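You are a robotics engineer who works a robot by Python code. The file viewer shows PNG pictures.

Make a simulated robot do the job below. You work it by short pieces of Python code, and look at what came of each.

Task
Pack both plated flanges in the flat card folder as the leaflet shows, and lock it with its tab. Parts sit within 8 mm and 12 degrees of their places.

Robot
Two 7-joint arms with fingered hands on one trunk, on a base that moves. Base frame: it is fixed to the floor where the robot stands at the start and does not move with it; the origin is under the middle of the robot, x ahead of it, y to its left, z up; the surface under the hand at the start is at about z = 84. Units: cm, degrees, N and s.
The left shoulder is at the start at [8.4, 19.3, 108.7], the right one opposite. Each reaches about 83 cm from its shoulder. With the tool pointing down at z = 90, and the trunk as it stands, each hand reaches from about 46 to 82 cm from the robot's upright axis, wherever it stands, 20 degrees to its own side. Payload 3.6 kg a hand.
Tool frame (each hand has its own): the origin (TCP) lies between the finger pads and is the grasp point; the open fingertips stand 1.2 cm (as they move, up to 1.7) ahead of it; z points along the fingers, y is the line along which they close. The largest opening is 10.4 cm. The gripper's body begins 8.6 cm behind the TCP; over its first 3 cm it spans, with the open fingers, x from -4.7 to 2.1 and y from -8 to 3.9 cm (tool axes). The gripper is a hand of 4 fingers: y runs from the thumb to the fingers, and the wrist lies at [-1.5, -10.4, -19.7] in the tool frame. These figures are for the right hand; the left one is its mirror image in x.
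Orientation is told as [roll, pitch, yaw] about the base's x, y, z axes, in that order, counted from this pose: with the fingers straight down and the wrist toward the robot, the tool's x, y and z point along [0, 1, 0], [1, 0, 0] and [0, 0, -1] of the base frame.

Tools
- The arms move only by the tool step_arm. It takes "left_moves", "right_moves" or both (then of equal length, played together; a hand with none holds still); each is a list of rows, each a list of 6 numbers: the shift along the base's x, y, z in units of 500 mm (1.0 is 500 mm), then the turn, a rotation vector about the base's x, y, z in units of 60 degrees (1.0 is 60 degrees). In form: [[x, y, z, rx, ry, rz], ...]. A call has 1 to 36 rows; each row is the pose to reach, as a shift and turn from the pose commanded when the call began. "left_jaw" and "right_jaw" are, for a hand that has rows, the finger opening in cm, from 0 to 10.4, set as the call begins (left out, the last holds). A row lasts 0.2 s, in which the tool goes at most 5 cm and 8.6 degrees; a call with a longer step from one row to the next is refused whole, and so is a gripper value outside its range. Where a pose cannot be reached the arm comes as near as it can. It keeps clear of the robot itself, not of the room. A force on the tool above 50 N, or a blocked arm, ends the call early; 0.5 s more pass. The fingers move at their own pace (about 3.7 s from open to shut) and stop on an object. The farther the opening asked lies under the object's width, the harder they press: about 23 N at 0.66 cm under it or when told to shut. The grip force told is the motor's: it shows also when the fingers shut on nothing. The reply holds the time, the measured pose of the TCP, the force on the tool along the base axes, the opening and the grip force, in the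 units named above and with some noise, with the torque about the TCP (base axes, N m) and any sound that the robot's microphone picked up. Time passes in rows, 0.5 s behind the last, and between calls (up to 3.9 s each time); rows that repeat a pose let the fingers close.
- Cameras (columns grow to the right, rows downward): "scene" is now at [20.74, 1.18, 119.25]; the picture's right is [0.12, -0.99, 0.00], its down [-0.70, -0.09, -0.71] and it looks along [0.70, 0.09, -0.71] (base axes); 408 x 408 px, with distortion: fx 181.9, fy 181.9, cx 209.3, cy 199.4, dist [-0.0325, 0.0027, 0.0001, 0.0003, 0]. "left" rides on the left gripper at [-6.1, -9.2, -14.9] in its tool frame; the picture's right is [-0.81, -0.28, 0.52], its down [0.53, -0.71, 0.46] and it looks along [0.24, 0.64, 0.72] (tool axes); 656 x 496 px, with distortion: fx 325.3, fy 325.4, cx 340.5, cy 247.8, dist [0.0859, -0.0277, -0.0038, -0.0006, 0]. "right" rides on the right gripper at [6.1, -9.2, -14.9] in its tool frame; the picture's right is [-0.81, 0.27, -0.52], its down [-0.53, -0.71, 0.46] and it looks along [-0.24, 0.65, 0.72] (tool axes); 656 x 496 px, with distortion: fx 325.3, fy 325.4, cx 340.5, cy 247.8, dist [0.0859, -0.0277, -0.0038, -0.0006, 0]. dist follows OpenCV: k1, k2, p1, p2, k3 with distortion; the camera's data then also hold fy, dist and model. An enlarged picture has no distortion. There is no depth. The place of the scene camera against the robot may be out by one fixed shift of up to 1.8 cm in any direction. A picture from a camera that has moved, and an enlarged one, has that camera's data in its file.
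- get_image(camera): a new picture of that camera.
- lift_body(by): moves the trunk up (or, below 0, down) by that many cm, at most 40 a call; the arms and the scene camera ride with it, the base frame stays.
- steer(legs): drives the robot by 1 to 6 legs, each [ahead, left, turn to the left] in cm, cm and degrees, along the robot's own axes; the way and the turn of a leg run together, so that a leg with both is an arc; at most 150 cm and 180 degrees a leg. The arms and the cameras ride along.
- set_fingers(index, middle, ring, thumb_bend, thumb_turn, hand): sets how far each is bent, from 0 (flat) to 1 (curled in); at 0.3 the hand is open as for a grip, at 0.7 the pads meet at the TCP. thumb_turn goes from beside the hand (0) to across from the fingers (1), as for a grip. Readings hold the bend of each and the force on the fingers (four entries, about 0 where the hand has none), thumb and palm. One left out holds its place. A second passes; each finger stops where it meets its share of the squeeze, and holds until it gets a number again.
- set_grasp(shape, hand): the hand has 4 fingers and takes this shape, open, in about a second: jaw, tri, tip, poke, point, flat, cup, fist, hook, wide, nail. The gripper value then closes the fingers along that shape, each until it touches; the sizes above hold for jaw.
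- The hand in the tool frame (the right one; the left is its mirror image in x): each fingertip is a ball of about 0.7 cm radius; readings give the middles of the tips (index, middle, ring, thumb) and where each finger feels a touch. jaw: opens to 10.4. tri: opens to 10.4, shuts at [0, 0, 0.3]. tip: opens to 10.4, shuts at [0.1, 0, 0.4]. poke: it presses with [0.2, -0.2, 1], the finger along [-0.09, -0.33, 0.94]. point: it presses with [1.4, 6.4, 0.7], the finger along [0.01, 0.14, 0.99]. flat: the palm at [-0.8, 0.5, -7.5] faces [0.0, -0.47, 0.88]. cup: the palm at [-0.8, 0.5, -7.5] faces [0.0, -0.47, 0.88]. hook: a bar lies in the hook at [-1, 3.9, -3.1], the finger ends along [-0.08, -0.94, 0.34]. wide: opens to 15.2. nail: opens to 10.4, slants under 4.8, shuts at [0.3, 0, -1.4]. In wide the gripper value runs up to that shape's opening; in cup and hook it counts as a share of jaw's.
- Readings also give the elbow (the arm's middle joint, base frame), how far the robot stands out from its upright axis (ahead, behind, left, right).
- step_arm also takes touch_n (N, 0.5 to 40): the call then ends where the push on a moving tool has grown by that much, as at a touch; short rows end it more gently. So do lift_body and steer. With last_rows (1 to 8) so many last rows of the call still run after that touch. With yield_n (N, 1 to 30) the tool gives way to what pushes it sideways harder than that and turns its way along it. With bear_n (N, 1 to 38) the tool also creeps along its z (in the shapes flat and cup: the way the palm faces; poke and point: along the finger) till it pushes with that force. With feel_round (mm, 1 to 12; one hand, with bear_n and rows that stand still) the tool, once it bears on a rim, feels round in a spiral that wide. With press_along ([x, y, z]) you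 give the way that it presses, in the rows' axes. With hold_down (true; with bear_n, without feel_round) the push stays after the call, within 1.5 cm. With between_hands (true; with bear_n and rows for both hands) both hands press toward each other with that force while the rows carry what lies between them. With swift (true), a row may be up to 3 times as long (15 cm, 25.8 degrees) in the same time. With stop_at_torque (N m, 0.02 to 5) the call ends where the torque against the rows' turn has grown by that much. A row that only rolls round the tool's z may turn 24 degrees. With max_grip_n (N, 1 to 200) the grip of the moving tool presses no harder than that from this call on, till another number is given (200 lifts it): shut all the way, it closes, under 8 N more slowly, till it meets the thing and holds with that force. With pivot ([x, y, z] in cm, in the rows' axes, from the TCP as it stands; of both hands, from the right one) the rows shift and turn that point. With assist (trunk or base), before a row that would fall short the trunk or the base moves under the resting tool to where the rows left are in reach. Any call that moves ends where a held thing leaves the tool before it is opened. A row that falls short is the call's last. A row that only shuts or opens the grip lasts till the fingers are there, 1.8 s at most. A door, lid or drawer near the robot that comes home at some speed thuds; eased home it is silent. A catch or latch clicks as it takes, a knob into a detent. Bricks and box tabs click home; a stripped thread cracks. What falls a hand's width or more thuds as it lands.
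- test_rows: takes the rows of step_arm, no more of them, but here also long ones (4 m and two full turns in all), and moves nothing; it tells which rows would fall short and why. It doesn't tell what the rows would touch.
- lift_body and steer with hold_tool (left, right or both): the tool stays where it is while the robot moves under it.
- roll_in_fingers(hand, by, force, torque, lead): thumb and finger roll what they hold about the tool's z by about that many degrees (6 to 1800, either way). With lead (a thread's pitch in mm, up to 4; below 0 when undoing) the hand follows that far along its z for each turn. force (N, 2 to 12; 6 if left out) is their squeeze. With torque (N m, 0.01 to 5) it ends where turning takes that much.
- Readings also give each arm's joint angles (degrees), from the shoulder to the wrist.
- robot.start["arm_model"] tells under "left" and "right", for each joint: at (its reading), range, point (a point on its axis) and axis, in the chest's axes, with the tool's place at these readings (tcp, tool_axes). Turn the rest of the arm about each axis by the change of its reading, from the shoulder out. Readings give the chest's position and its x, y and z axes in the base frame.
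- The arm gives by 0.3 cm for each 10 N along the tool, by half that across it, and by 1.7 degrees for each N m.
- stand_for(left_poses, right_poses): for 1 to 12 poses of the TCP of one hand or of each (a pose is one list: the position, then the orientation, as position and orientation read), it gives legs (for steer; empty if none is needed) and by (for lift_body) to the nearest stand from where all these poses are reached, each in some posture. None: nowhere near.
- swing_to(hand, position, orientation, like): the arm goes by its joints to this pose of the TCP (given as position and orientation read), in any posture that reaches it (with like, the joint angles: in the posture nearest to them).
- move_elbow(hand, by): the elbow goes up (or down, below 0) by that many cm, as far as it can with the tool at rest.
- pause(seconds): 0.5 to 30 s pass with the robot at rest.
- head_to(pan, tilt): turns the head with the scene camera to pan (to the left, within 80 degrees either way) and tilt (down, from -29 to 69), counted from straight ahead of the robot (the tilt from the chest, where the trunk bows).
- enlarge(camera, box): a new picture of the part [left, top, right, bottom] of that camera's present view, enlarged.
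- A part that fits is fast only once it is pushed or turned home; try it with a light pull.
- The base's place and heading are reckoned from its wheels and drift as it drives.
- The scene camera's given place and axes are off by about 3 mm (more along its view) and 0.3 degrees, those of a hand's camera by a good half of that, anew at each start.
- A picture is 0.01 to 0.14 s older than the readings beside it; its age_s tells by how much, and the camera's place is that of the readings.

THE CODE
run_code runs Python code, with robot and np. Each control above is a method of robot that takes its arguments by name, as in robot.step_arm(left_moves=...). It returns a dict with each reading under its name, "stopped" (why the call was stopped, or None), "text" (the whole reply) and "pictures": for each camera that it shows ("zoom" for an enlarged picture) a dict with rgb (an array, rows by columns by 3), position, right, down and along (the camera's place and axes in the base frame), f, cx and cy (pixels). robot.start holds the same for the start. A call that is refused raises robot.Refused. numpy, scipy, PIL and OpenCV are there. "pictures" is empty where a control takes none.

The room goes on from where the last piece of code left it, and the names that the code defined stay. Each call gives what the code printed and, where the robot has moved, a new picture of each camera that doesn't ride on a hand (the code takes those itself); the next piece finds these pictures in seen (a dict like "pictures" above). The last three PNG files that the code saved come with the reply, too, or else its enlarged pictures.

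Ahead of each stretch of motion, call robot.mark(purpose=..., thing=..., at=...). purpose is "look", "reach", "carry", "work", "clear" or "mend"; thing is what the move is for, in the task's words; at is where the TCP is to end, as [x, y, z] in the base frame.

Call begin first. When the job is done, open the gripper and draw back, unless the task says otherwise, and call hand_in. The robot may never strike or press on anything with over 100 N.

Request:
begin()

```text
The code runs in /workdir/runs/start0.
time: 0.0
left_position: [46.51, 20.11, 114.52]
left_orientation: [0.0, 0.0, 0.0]
left_contact_force: [-0.6, 0.1, -0.4]
left_wrist_torque: [-0.01, 0.01, 0.02]
left_width: 10.37
left_grip_force: 0.1
left_shape: jaw
left_bend: [0.3, 0.3, 0.3, 0.3, 0.97]
left_finger forces: [0.1, 0.1, 0.0, 0.1, 0.0, 0.1]
left_fingertips: [[-0.59, 5.88, 0.34], [1.1, 5.87, 0.42], [2.78, 6.0, -0.04], [-0.07, -5.95, 0.18]]
left_joint angles: [133.3, 49.7, -48.2, 113.5, 81.4, -115.2, 55.6]
left_elbow: [29.47, 41.63, 114.23]
right_position: [52.26, -15.78, 110.79]
right_orientation: [0.1, 0.0, 0.0]
right_contact_force: [0.0, 0.2, -0.1]
right_wrist_torque: [0.04, 0.01, -0.01]
right_width: 10.35
right_grip_force: 0.1
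right_shape: jaw
right_bend: [0.3, 0.3, 0.3, 0.3, 0.97]
right_finger forces: [0.0, 0.0, 0.0, 0.0, 0.0, 0.0]
right_fingertips: [[0.58, 5.76, 0.26], [-1.08, 5.89, 0.44], [-2.69, 5.92, 0.01], [-0.05, -5.92, 0.15]]
right_joint angles: [125.7, 39.8, -49.0, 108.1, -111.2, 112.8, -125.6]
right_elbow: [34.01, -37.47, 111.79]
trunk travel left (down, up): [-31.8, 21.9]
robot x, y, heading: [-0.26, -0.1, -0.2]
stands out: [59.9, 28.1, 49.4, 45.3]
chest position: [6.61, -0.02, 109.82]
chest axes: [[0.8352, 0.0, -0.5499], [0.0, 1.0, 0.0], [0.5499, 0.0, 0.8352]]
head pan, tilt: [7.2, 45.2]
at 0 s; pictures: scene
```

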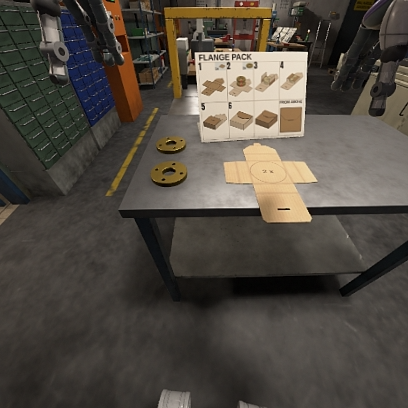

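```python
from PIL import Image
import cv2
print(robot.start.keys())
def save(p,name,scale=1):
    im=Image.fromarray(np.asarray(p['rgb']).astype(np.uint8))
    if scale!=1: im=im.resize((int(im.width*scale),int(im.height*scale)),Image.LANCZOS)
    im.save(name)
z1=robot.enlarge(camera='scene',box=[190,40,315,150])
print(z1['text'])
p=z1['pictures']['zoom']; print({k:v for k,v in p.items() if k!='rgb'}, p['rgb'].shape)
save(p,'leaf.png')
z2=robot.enlarge(camera='scene',box=[215,130,325,230])
save(z2['pictures']['zoom'],'fold.png')
z3=robot.enlarge(camera='scene',box=[135,125,205,195])
save(z3['pictures']['zoom'],'fl.png')
print(robot.start['arm_model'])
```

```text
dict_keys(['stopped', 'text', 'time', 'left_position', 'left_orientation', 'left_contact_force', 'left_wrist_torque', 'left_width', 'left_grip_force', 'left_shape', 'left_bend', 'left_finger forces', 'left_fingertips', 'left_joint angles', 'left_elbow', 'right_position', 'right_orientation', 'right_contact_force', 'right_wrist_torque', 'right_width', 'right_grip_force', 'right_shape', 'right_bend', 'right_finger forces', 'right_fingertips', 'right_joint angles', 'right_elbow', 'trunk travel left (down, up)', 'robot x, y, heading', 'stands out', 'chest position', 'chest axes', 'head pan, tilt', 'pictures', 'arm_model'])
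3.16 times; it has an f, cx and cy of its own
{'position': array([ 20.74,   1.18, 119.25]), 'right': array([ 0.1247, -0.9922,  0.    ]), 'down': array([-0.7035, -0.0884, -0.7052]), 'along': array([ 0.6997,  0.0879, -0.709 ]), 'f': 574.0, 'cx': 62.5, 'cy': 542.6, 'age_s': 0.024} (408, 408, 3)
{'left': {'at': [133.32, 49.7, -48.17, 113.52, 81.42, -115.17, 55.57], 'range': [[-66.0, 170.0], [-23.0, 147.0], [-147.0, 147.0], [2.0, 144.0], [-164.0, 164.0], [-115.0, 115.0], [-172.0, 172.0]], 'point': [[2.0, 12.46, 0.0], [2.0, 19.26, 0.0], [6.4, 26.4, 4.15], [16.55, 41.65, 16.4], [15.65, 36.25, 24.36], [11.18, 21.64, 36.61], [16.36, 21.64, 34.76]], 'axis': [[0.0, -1.0, 0.0], [-0.6861, 0.0, 0.7275], [-0.4705, -0.7627, -0.4437], [0.8813, -0.4313, -0.1931], [0.2282, 0.7463, -0.6253], [-0.2777, -0.5657, -0.7765], [-0.9416, 0.0002, 0.3366]], 'slides': [False, False, False, False, False, False, False], 'tcp': [30.75, 20.13, 25.87], 'tool_axes': [[0.0001, 1.0, -0.0003], [0.8355, 0.0001, 0.5494], [0.5494, -0.0003, -0.8355]]}, 'right': {'at': [125.75, 39.84, -49.02, 108.1, -111.17, 112.76, -125.58], 'range': [[-66.0, 170.0], [-23.0, 147.0], [-147.0, 147.0], [2.0, 144.0], [-164.0, 164.0], [-115.0, 115.0], [-172.0, 172.0]], 'point': [[2.0, -12.46, 0.0], [2.0, -19.26, 0.0], [7.83, -25.26, 4.2], [21.47, -37.56, 16.37], [21.51, -31.9, 24.21], [17.89, -17.21, 36.64], [23.07, -17.21, 34.8]], 'axis': [[0.0, -1.0, 0.0], [0.5842, 0.0, -0.8116], [0.6232, -0.6406, 0.4486], [-0.782, -0.5035, 0.3673], [-0.1846, 0.75, 0.6351], [-0.2727, 0.5817, -0.7663], [0.9421, 0.0, -0.3353]], 'slides': [False, False, False, False, False, False, False], 'tcp': [37.47, -15.71, 25.93], 'tool_axes': [[-0.0001, 1.0, -0.0001], [0.8347, 0.0001, 0.5506], [0.5506, -0.0001, -0.8347]]}}
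at 0 s; pictures: leaf.png, fold.png, fl.png
```

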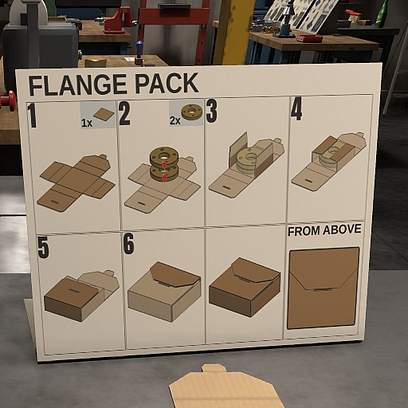

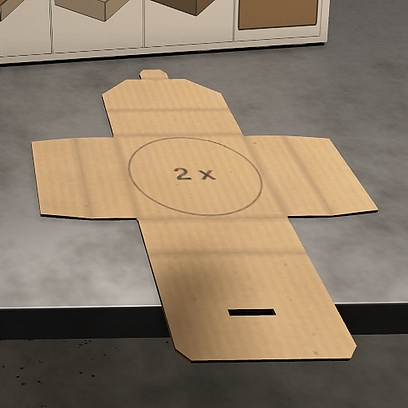

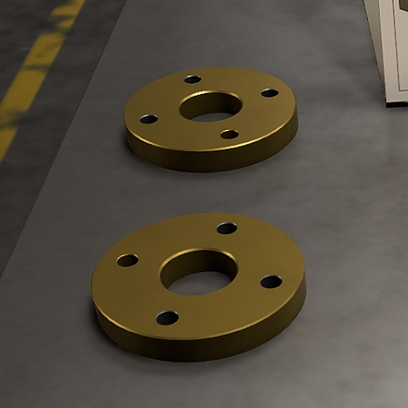

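```python
ims=[]
for b in [[196,60,230,102],[222,60,258,102],[248,60,284,102],[272,58,310,102],[196,98,232,140],[222,98,258,140],[248,98,284,140],[272,96,310,140]]:
    z=robot.enlarge(camera='scene',box=b)
    ims.append(np.asarray(z['pictures']['zoom']['rgb']))
Image.fromarray(np.vstack([np.hstack(ims[:2]),np.hstack(ims[2:4])]).astype(np.uint8)).resize((1224,1224),Image.LANCZOS).save('a.png')
Image.fromarray(np.vstack([np.hstack(ims[4:6]),np.hstack(ims[6:8])]).astype(np.uint8)).resize((1224,1224),Image.LANCZOS).save('b.png')
```

```text
at 0 s; pictures: a.png, b.png
```

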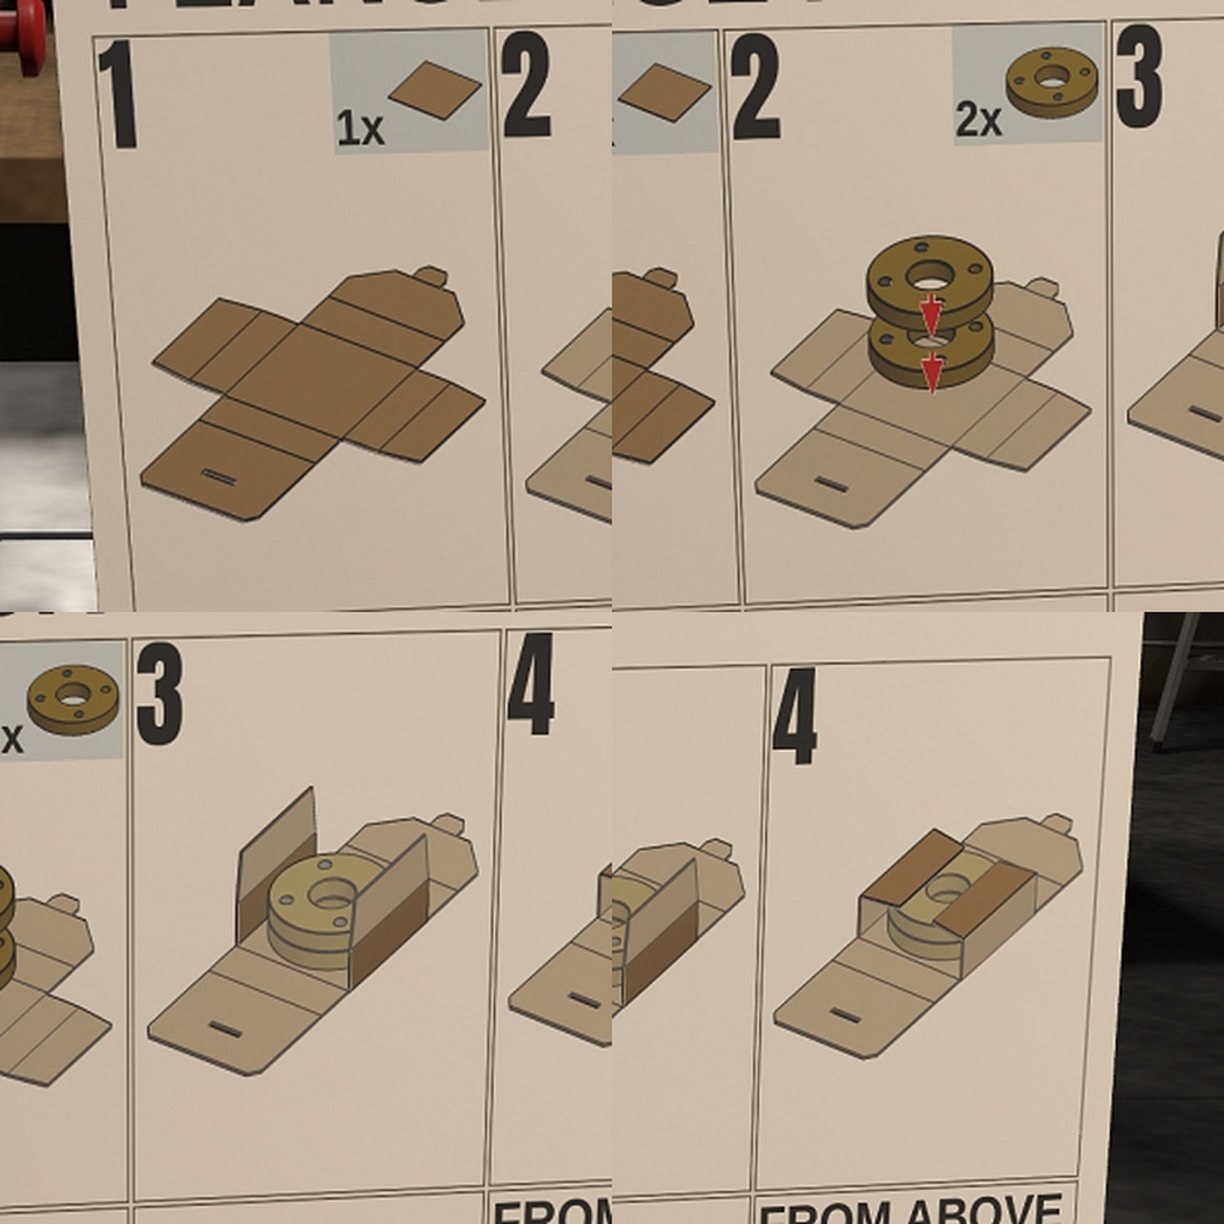

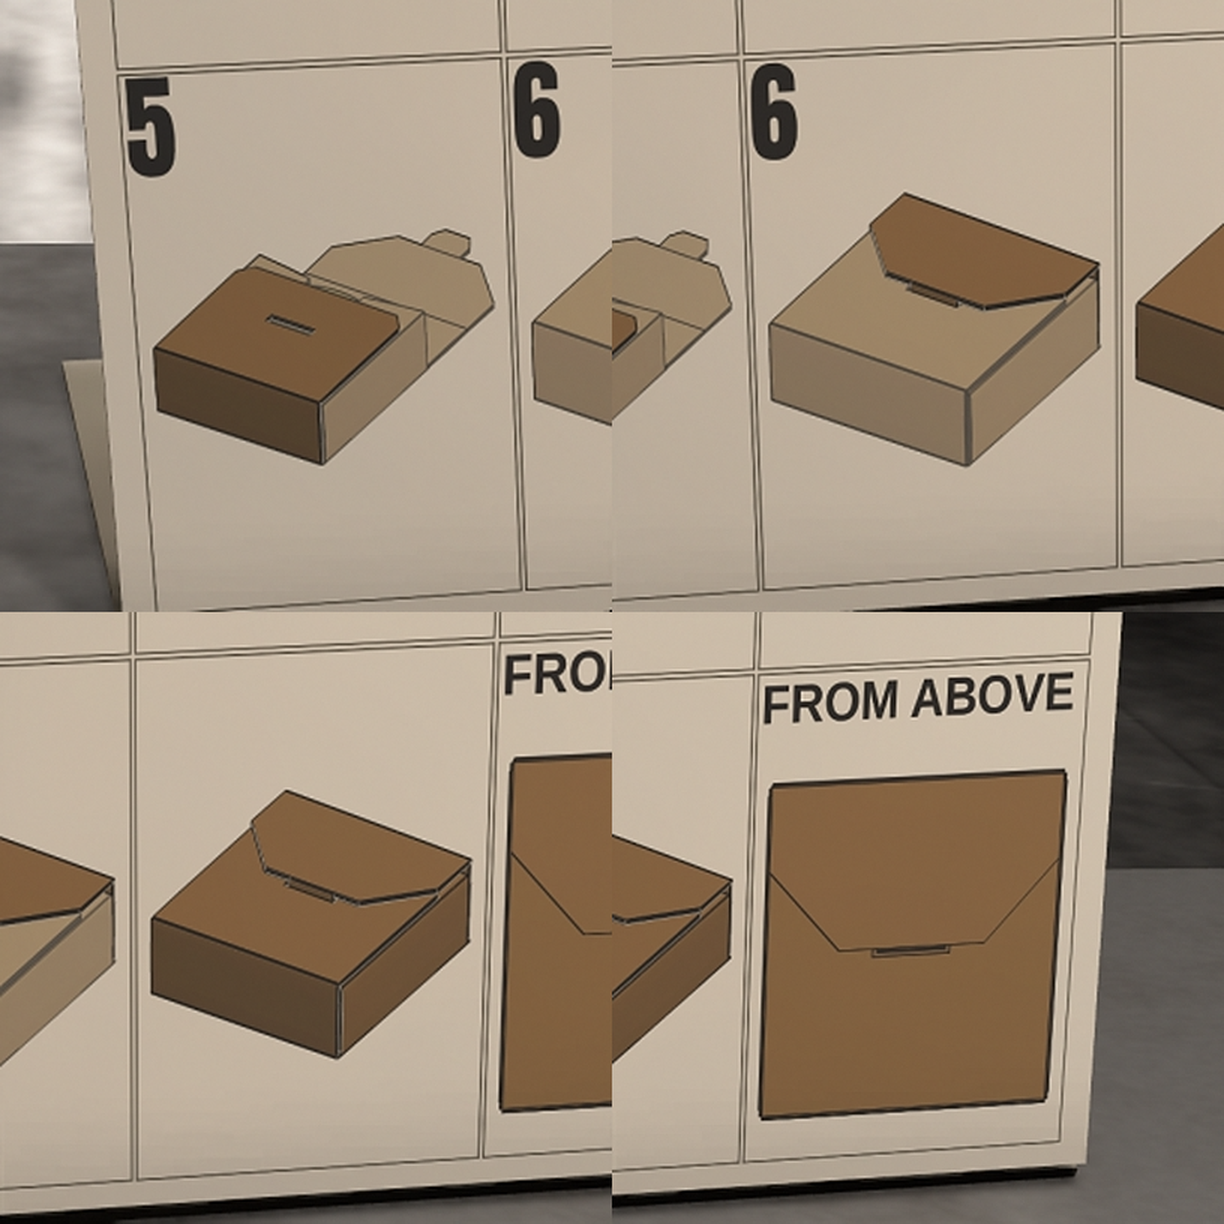

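```python
L=robot.get_image(camera='left'); R=robot.get_image(camera='right'); S=robot.get_image(camera='scene')
pl0=L['pictures']['left']; pr0=R['pictures']['right']; ps0=S['pictures']['scene']
for p in (pl0,pr0,ps0): print({k:v for k,v in p.items() if k!='rgb'})
save(pl0,'l.png',1.5); save(pr0,'r.png',1.5); save(ps0,'s.png',2.5)
```

```text
{'position': array([ 37.45,  13.97, 129.32]), 'right': array([-0.2758, -0.8106, -0.5166]), 'down': array([-0.7138,  0.5327, -0.4547]), 'along': array([ 0.6438,  0.2434, -0.7254]), 'f': 325.3, 'cx': 340.5, 'cy': 247.8, 'fy': 325.4, 'dist': array([ 0.0859, -0.0277, -0.0038, -0.0006,  0.    ]), 'model': 'radial', 'age_s': 0.046}
{'position': array([ 42.99,  -9.48, 125.69]), 'right': array([ 0.2735, -0.8112,  0.5168]), 'down': array([-0.7125, -0.5318, -0.4576]), 'along': array([ 0.6462, -0.243 , -0.7235]), 'f': 325.3, 'cx': 340.5, 'cy': 247.8, 'fy': 325.4, 'dist': array([ 0.0859, -0.0277, -0.0038, -0.0006,  0.    ]), 'model': 'radial', 'age_s': 0.04}
{'position': array([ 20.74,   1.18, 119.25]), 'right': array([ 0.1247, -0.9922,  0.    ]), 'down': array([-0.7035, -0.0884, -0.7052]), 'along': array([ 0.6997,  0.0879, -0.709 ]), 'f': 181.9, 'cx': 209.3, 'cy': 199.4, 'fy': 181.9, 'dist': array([-0.0325,  0.0027,  0.0001,  0.0003,  0.    ]), 'model': 'radial', 'age_s': 0.024}
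at 0 s; pictures: l.png, r.png, s.png
```

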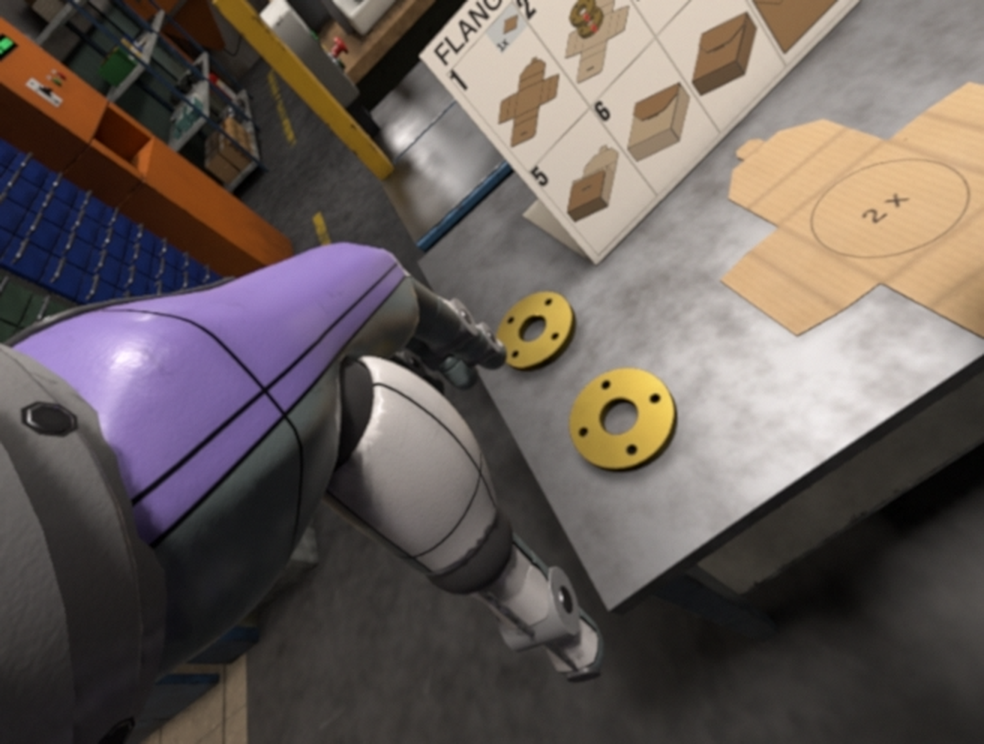

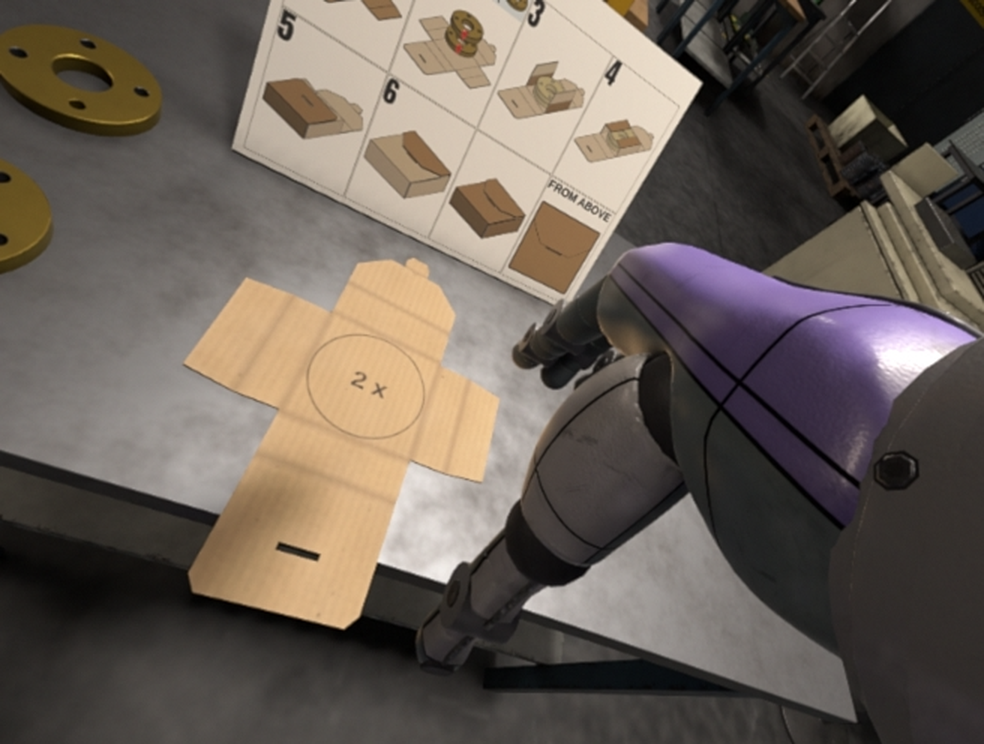

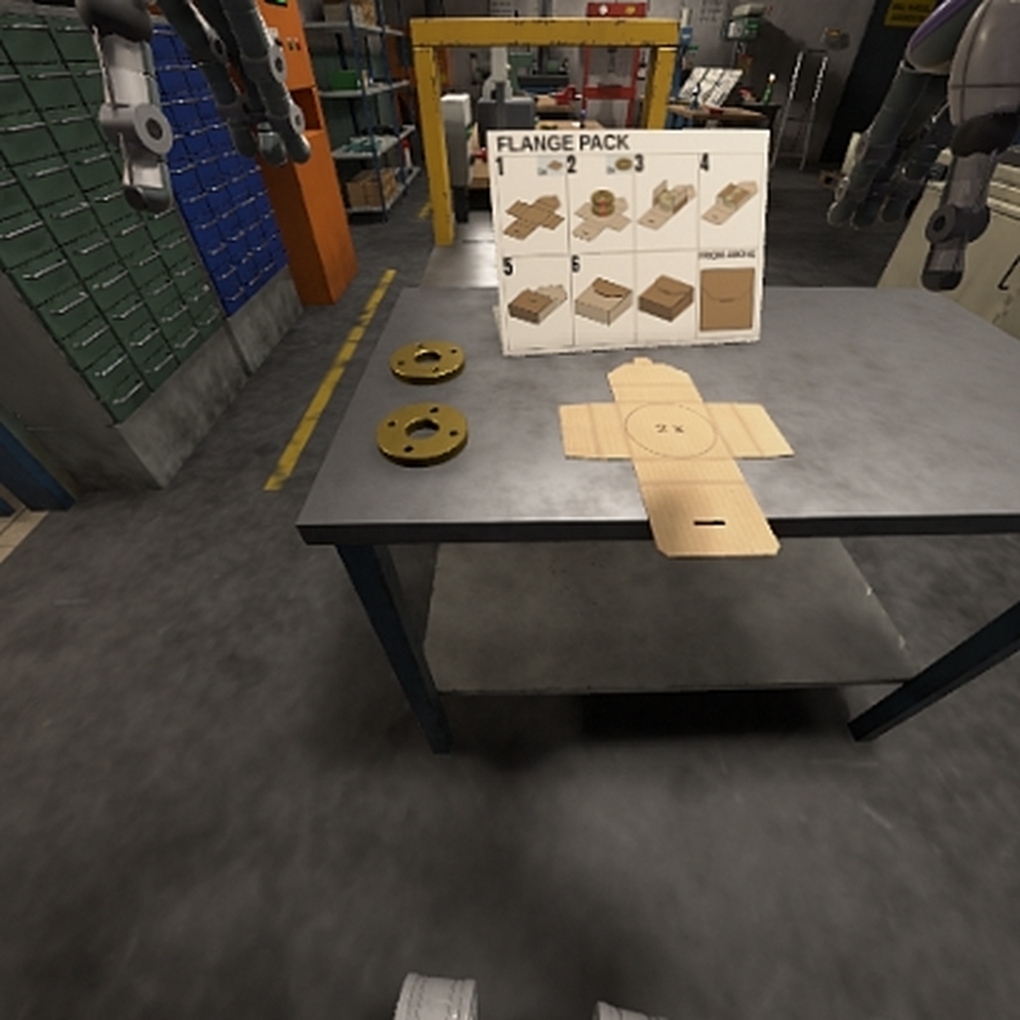

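```python
def proj(p,P):
    P=np.asarray(P,float); d=P-np.asarray(p['position'])
    x=d@np.asarray(p['right']); y=d@np.asarray(p['down']); z=d@np.asarray(p['along'])
    a=x/z;b=y/z
    if 'dist' in p and p['dist'] is not None:
        k1,k2,p1,p2,k3=p['dist']; r2=a*a+b*b; s=1+k1*r2+k2*r2**2+k3*r2**3
        a,b=a*s+2*p1*a*b+p2*(r2+2*a*a), b*s+p1*(r2+2*b*b)+2*p2*a*b
    return np.stack([p['cx']+p['f']*a,p['cy']+p.get('fy',p['f'])*b],-1)
def ray(p,u,v):
    K=np.array([[p['f'],0,p['cx']],[0,p.get('fy',p['f']),p['cy']],[0,0,1.]])
    D=np.asarray(p['dist'],float) if 'dist' in p and p['dist'] is not None else np.zeros(5)
    a,b=cv2.undistortPoints(np.array([[[u,v]]],float),K,D)[0,0]
    d=a*np.asarray(p['right'])+b*np.asarray(p['down'])+np.asarray(p['along'])
    return np.asarray(p['position'],float),d/np.linalg.norm(d)
def onz(p,u,v,z):
    o,d=ray(p,u,v); return o+d*(z-o[2])/d[2]
def tri(obs):
    A=np.zeros((3,3));b=np.zeros(3);rs=[]
    for p,u,v in obs:
        o,d=ray(p,u,v);M=np.eye(3)-np.outer(d,d);A+=M;b+=M@o;rs.append((o,M))
    X=np.linalg.solve(A,b); return X,[round(float(np.linalg.norm(M@(X-o))),2) for o,M in rs]
def top(p,z,x0,x1,y0,y1,s=25,grid=True):
    xs=np.arange(x1,x0,-1/s); ys=np.arange(y1,y0,-1/s)
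    X,Y=np.meshgrid(xs,ys,indexing='ij')
    uv=proj(p,np.stack([X,Y,np.full_like(X,z)],-1)).astype(np.float32)
    im=cv2.remap(np.asarray(p['rgb']).astype(np.uint8),uv[...,0],uv[...,1],cv2.INTER_CUBIC)
    if grid:
        ov=im.copy()
        for x in range(int(np.ceil(x0)),int(x1)+1):
            if x%2==0:
                r=int(round((x1-x)*s)); cv2.line(ov,(0,r),(im.shape[1],r),(0,255,255),1)
        for y in range(int(np.ceil(y0)),int(y1)+1):
            if y%2==0:
                c=int(round((y1-y)*s)); cv2.line(ov,(c,0),(c,im.shape[0]),(0,255,255),1)
        im=cv2.addWeighted(im,0.75,ov,0.25,0)
        for x in range(int(np.ceil(x0)),int(x1)+1):
            if x%2==0: cv2.putText(im,str(x),(0,int((x1-x)*s)),0,0.4,(255,0,0),1)
        for y in range(int(np.ceil(y0)),int(y1)+1):
            if y%2==0: cv2.putText(im,str(y),(int((y1-y)*s),12),0,0.4,(255,0,0),1)
    return im
np.set_printoptions(precision=2,suppress=True)
h=lambda u,v,s:((u+.5)/s-.5,(v+.5)/s-.5)
for l,r,s in [((722,281),(247,278),(559,405)),((798,334),(184,364),(566,455)),((881,283),(279,408),(632,458)),((975,83),(499,398),(762,404)),((597,264),(233,149),(504,356))]:
    print(tri([(pl0,*h(*l,1.5)),(pr0,*h(*r,1.5))]), onz(ps0,*h(*s,2.5),84))
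Image.fromarray(top(pr0,84.2,42,86,-26,14)).save('r.png')
Image.fromarray(top(pl0,84.2,42,86,-14,30)).save('l.png')
Image.fromarray(top(z2['pictures']['zoom'],84.2,42,86,-26,14)).save('s.png')
```

```text
(array([72.09,  3.53, 83.9 ]), [0.03, 0.03]) [74.33  3.05 84.  ]
(array([61.97,  2.02, 84.18]), [0.09, 0.09]) [63.66  1.45 84.  ]
(array([62.41, -5.45, 84.16]), [0.02, 0.02]) [64.1  -6.48 84.  ]
(array([ 75.26, -23.01,  84.73]), [0.09, 0.09]) [ 78.33 -25.13  84.  ]
(array([84.92, 13.01, 83.99]), [0.09, 0.09]) [87.21 12.76 84.  ]
at 0 s; pictures: r.png, l.png, s.png
```

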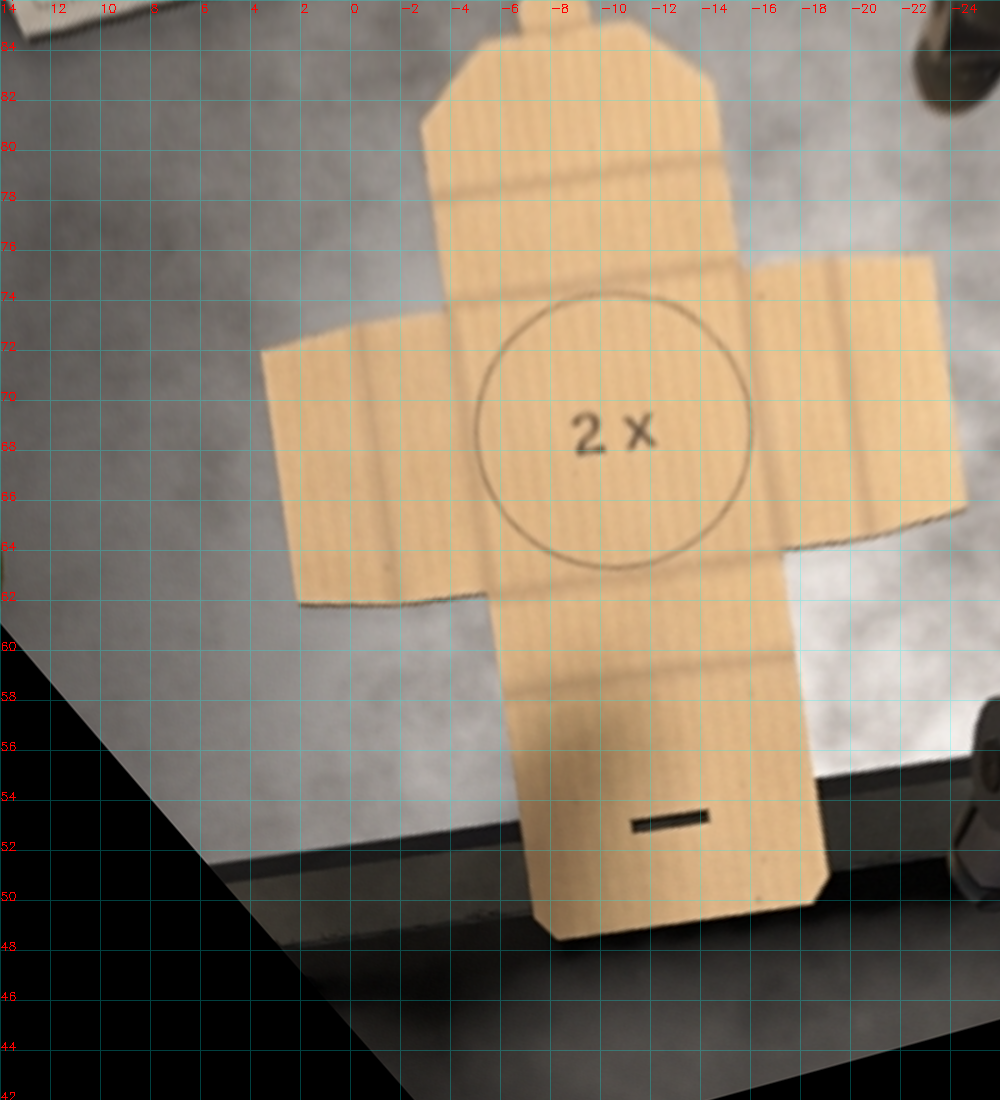

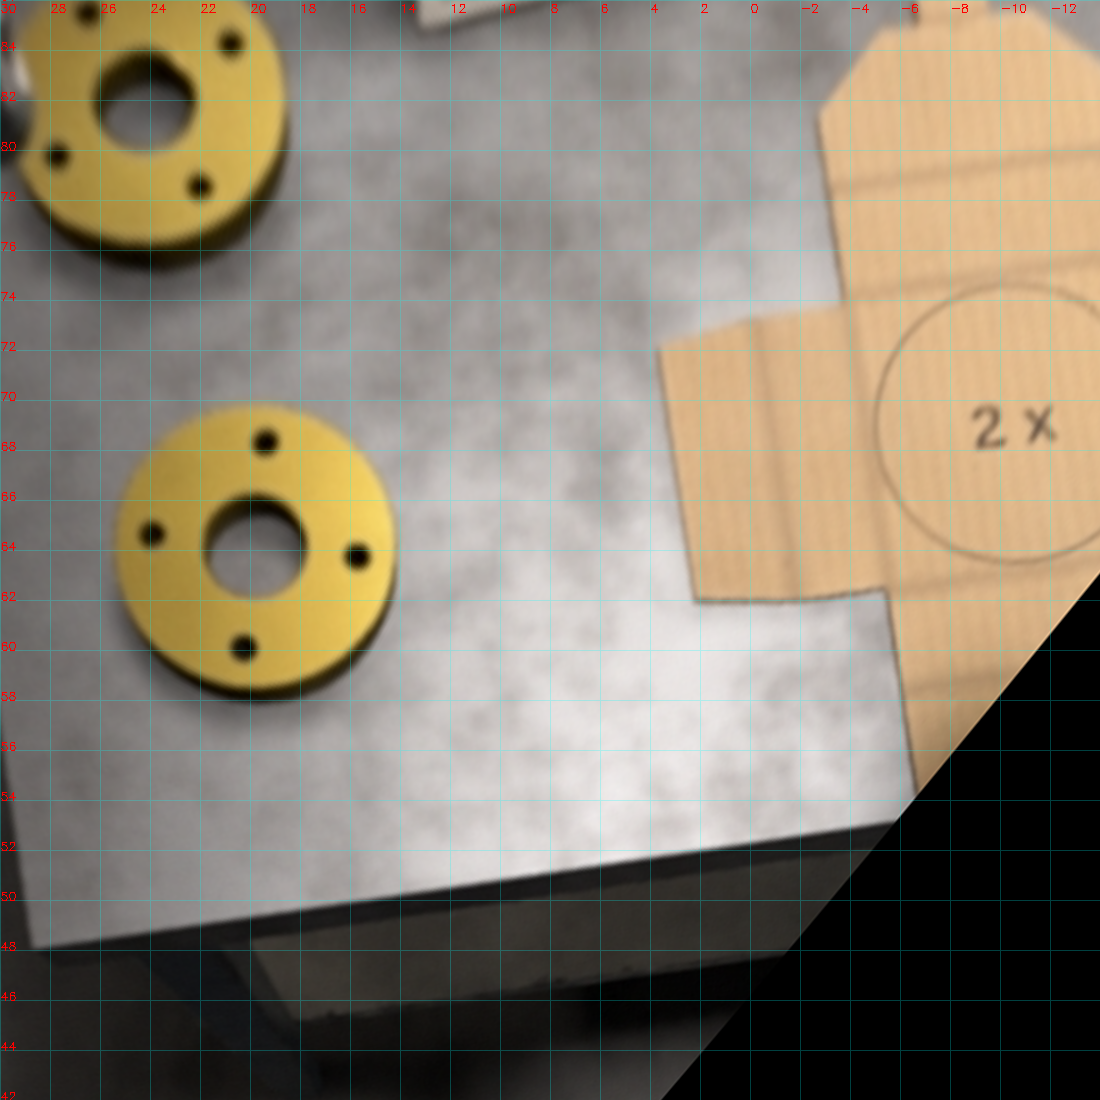

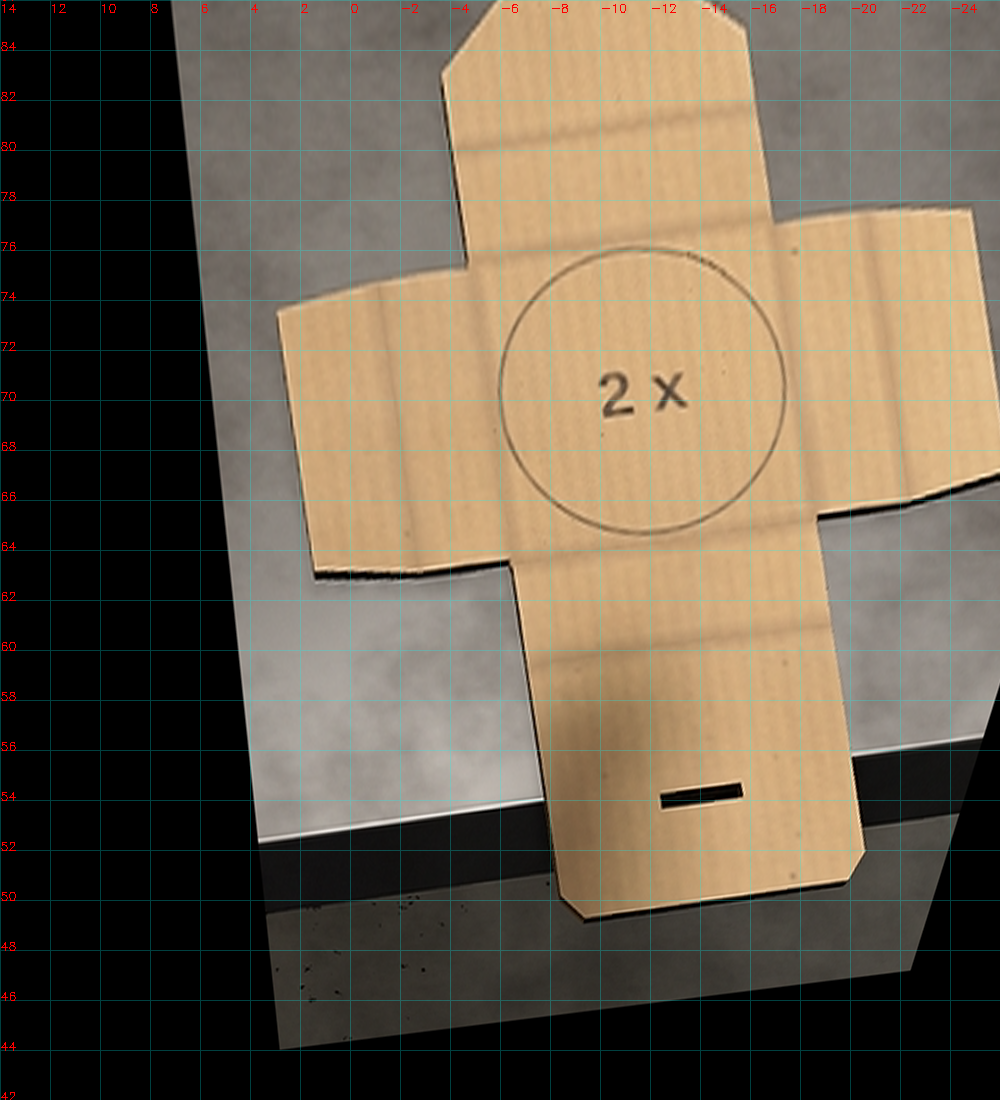

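```python
def zoom_at(cam,p,P,half):
    u,v=proj(p,P); H,W=p['rgb'].shape[:2]
    b=[max(0,u-half),max(0,v-half),min(W,u+half),min(H,v+half)]
    return robot.enlarge(camera=cam,box=[float(x) for x in b])['pictures']['zoom']
zt_r=zoom_at('right',pr0,[85,-8.3,84.2],42); zt_l=zoom_at('left',pl0,[85,-8.3,84.2],42); zt_s=zoom_at('scene',ps0,[87,-9.3,84.2],25)
print(zt_r['rgb'].shape, zt_r['f'])
save(zt_r,'r.png',1.5); save(zt_l,'l.png',1.5); save(zt_s,'s.png',2)
```

```text
(502, 656, 3) 1968.6
at 0 s; pictures: r.png, l.png, s.png
```

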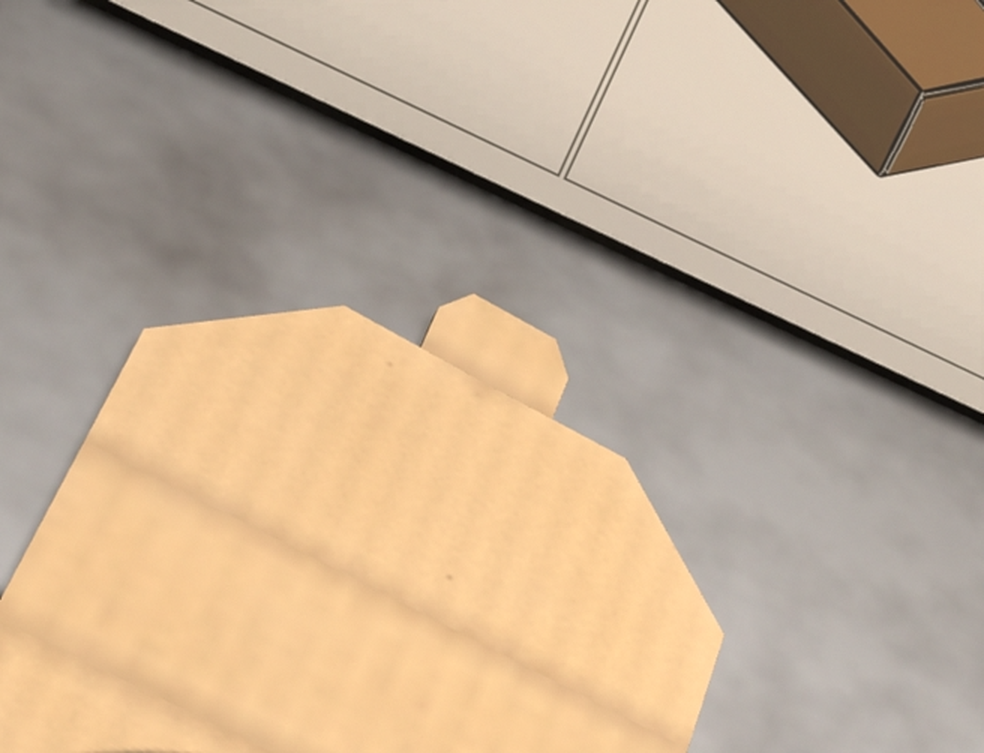

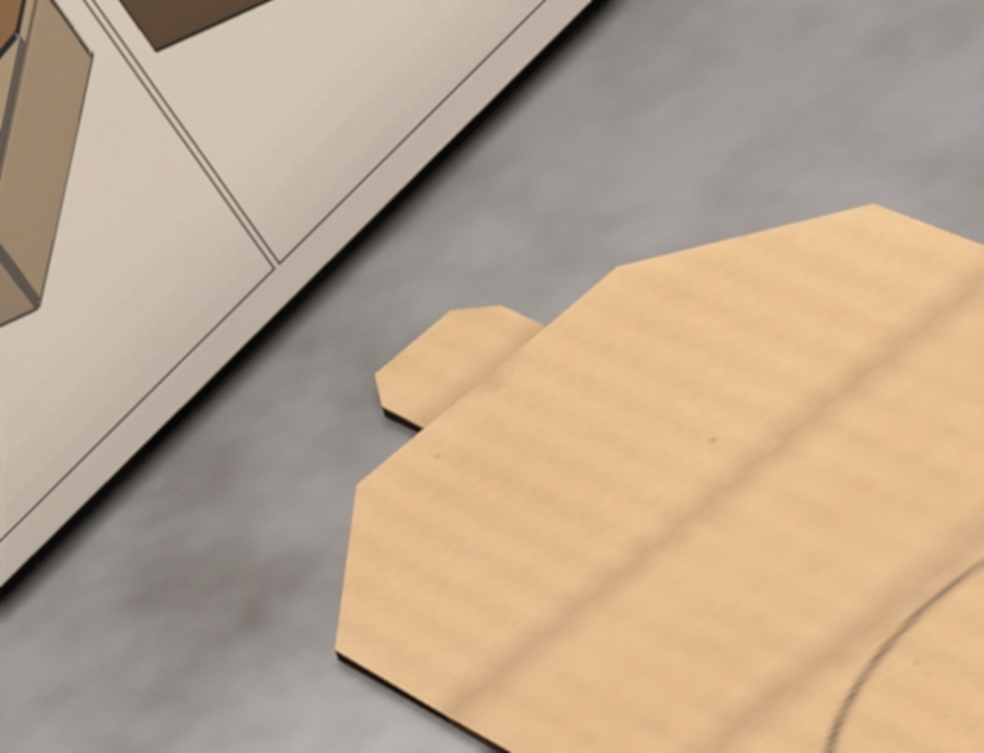

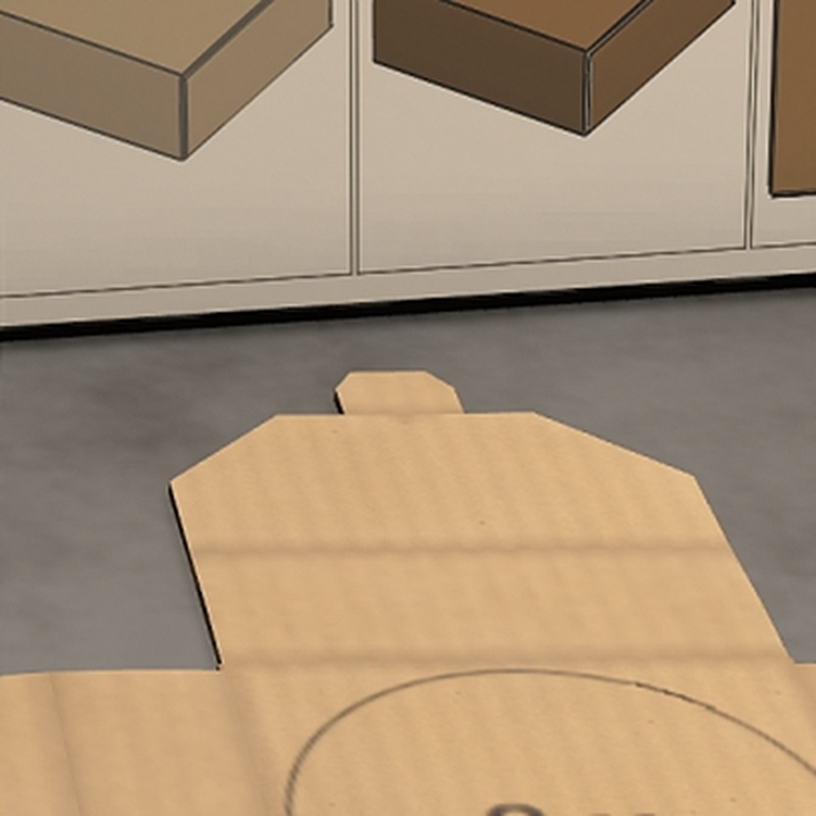

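```python
pts=[((143,328),(336,651),(171,483)),((345,306),(357,485),(276,415)),((626,458),(617,267),(534,412)),((724,634),(874,204),(695,476)),((474,294),(375,376),(350,372)),((556,338),(451,310),(426,370)),((422,346),(422,428),(345,414)),((554,416),(545,325),(464,412))]
OBS=[]
for r,l,s in pts:
    X,e=tri([(zt_r,*h(*r,1.5)),(zt_l,*h(*l,1.5))]); print(X,e,onz(zt_r,*h(*r,1.5),84.2),onz(zt_s,*h(*s,2),84.2))
    OBS.append({'r':(zt_r,*h(*r,1.5)),'l':(zt_l,*h(*l,1.5)),'s':(zt_s,*h(*s,2))})
za_r=zoom_at('right',pr0,[66,-1,84.2],55); za_l=zoom_at('left',pl0,[66,-1,84.2],60); za_s=zoom_at('scene',ps0,[67,-2,84.2],25)
save(za_r,'r.png',1.5); save(za_l,'l.png',1.5); save(za_s,'s.png',2)
```

```text
[81.43 -2.8  83.87] [0.09, 0.09] [81.01 -2.87 84.2 ] [82.93 -3.71 84.2 ]
[84.89 -5.35 83.8 ] [0.11, 0.11] [84.33 -5.4  84.2 ] [86.43 -6.23 84.2 ]
[ 85.73 -11.3   83.84] [0.12, 0.12] [ 85.19 -11.29  84.2 ] [ 87.36 -12.39  84.2 ]
[ 83.15 -14.64  83.91] [0.12, 0.12] [ 82.71 -14.6   84.2 ] [ 84.77 -15.85  84.2 ]
[87.22 -7.14 83.75] [0.11, 0.11] [86.59 -7.18 84.2 ] [88.8  -8.09 84.2 ]
[87.41 -8.92 83.86] [0.12, 0.12] [86.88 -8.93 84.2 ] [89.13 -9.95 84.2 ]
[85.22 -6.92 83.75] [0.12, 0.12] [84.6  -6.96 84.2 ] [86.69 -7.88 84.2 ]
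[85.56 -9.71 83.84] [0.11, 0.11] [85.04 -9.71 84.2 ] [ 87.15 -10.72  84.2 ]
at 0 s; pictures: r.png, l.png, s.png
```

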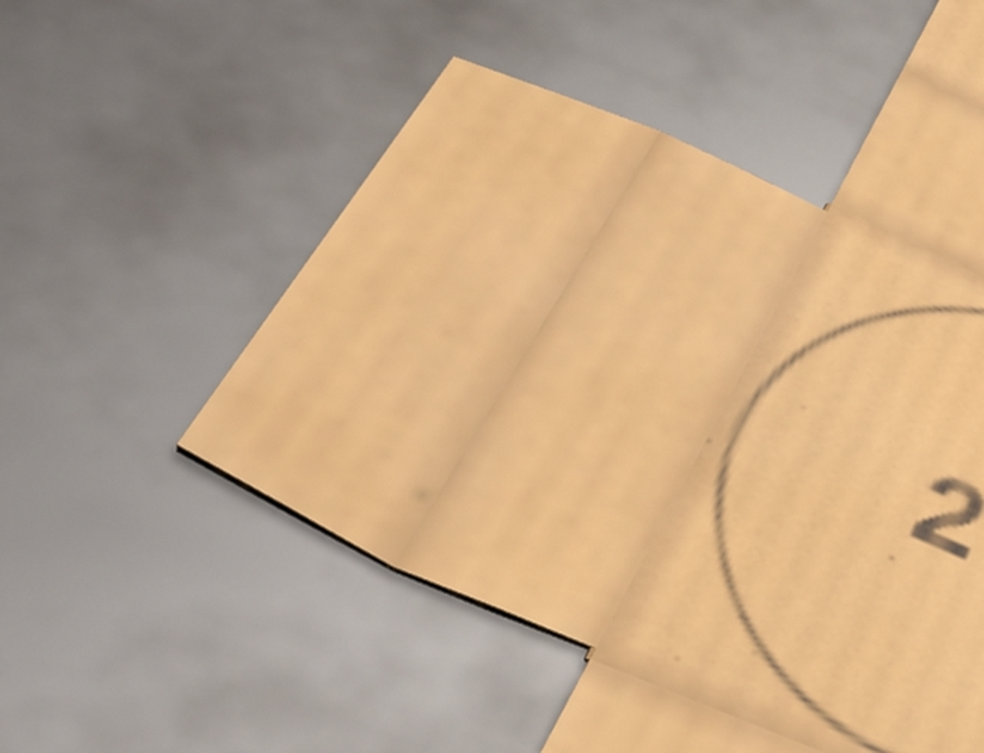

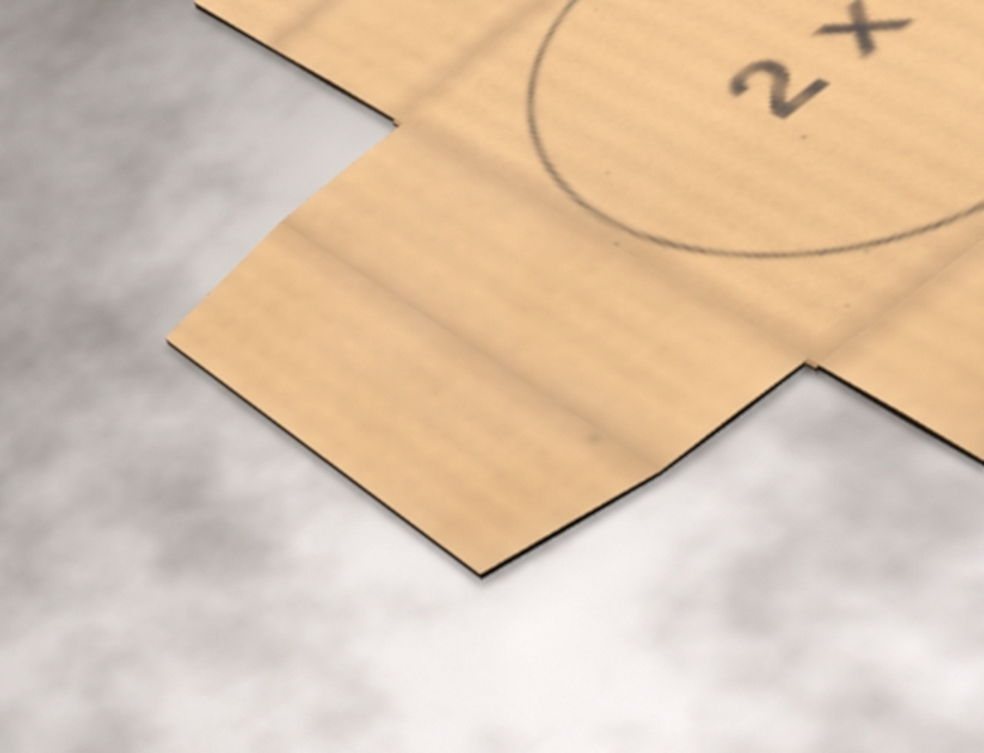

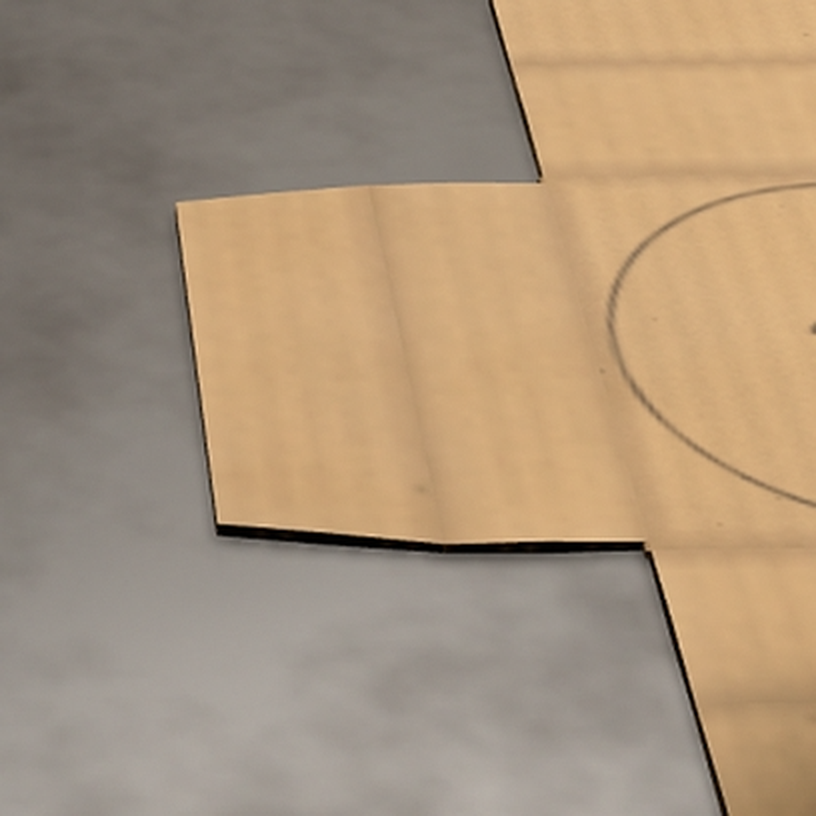

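```python
zb_r=zoom_at('right',pr0,[52,-13,84.2],72); zb_s=zoom_at('scene',ps0,[54,-14,84.2],30)
zc_r=zoom_at('right',pr0,[70,-20,84.2],50); zc_s=zoom_at('scene',ps0,[71,-21,84.2],30)
save(zb_r,'r.png',1.5); save(zc_r,'l.png',1.5)
Image.fromarray(np.hstack([zb_s['rgb'],zc_s['rgb']]).astype(np.uint8)).resize((1632,816),Image.LANCZOS).save('s.png')
```

```text
at 0 s; pictures: r.png, l.png, s.png
```

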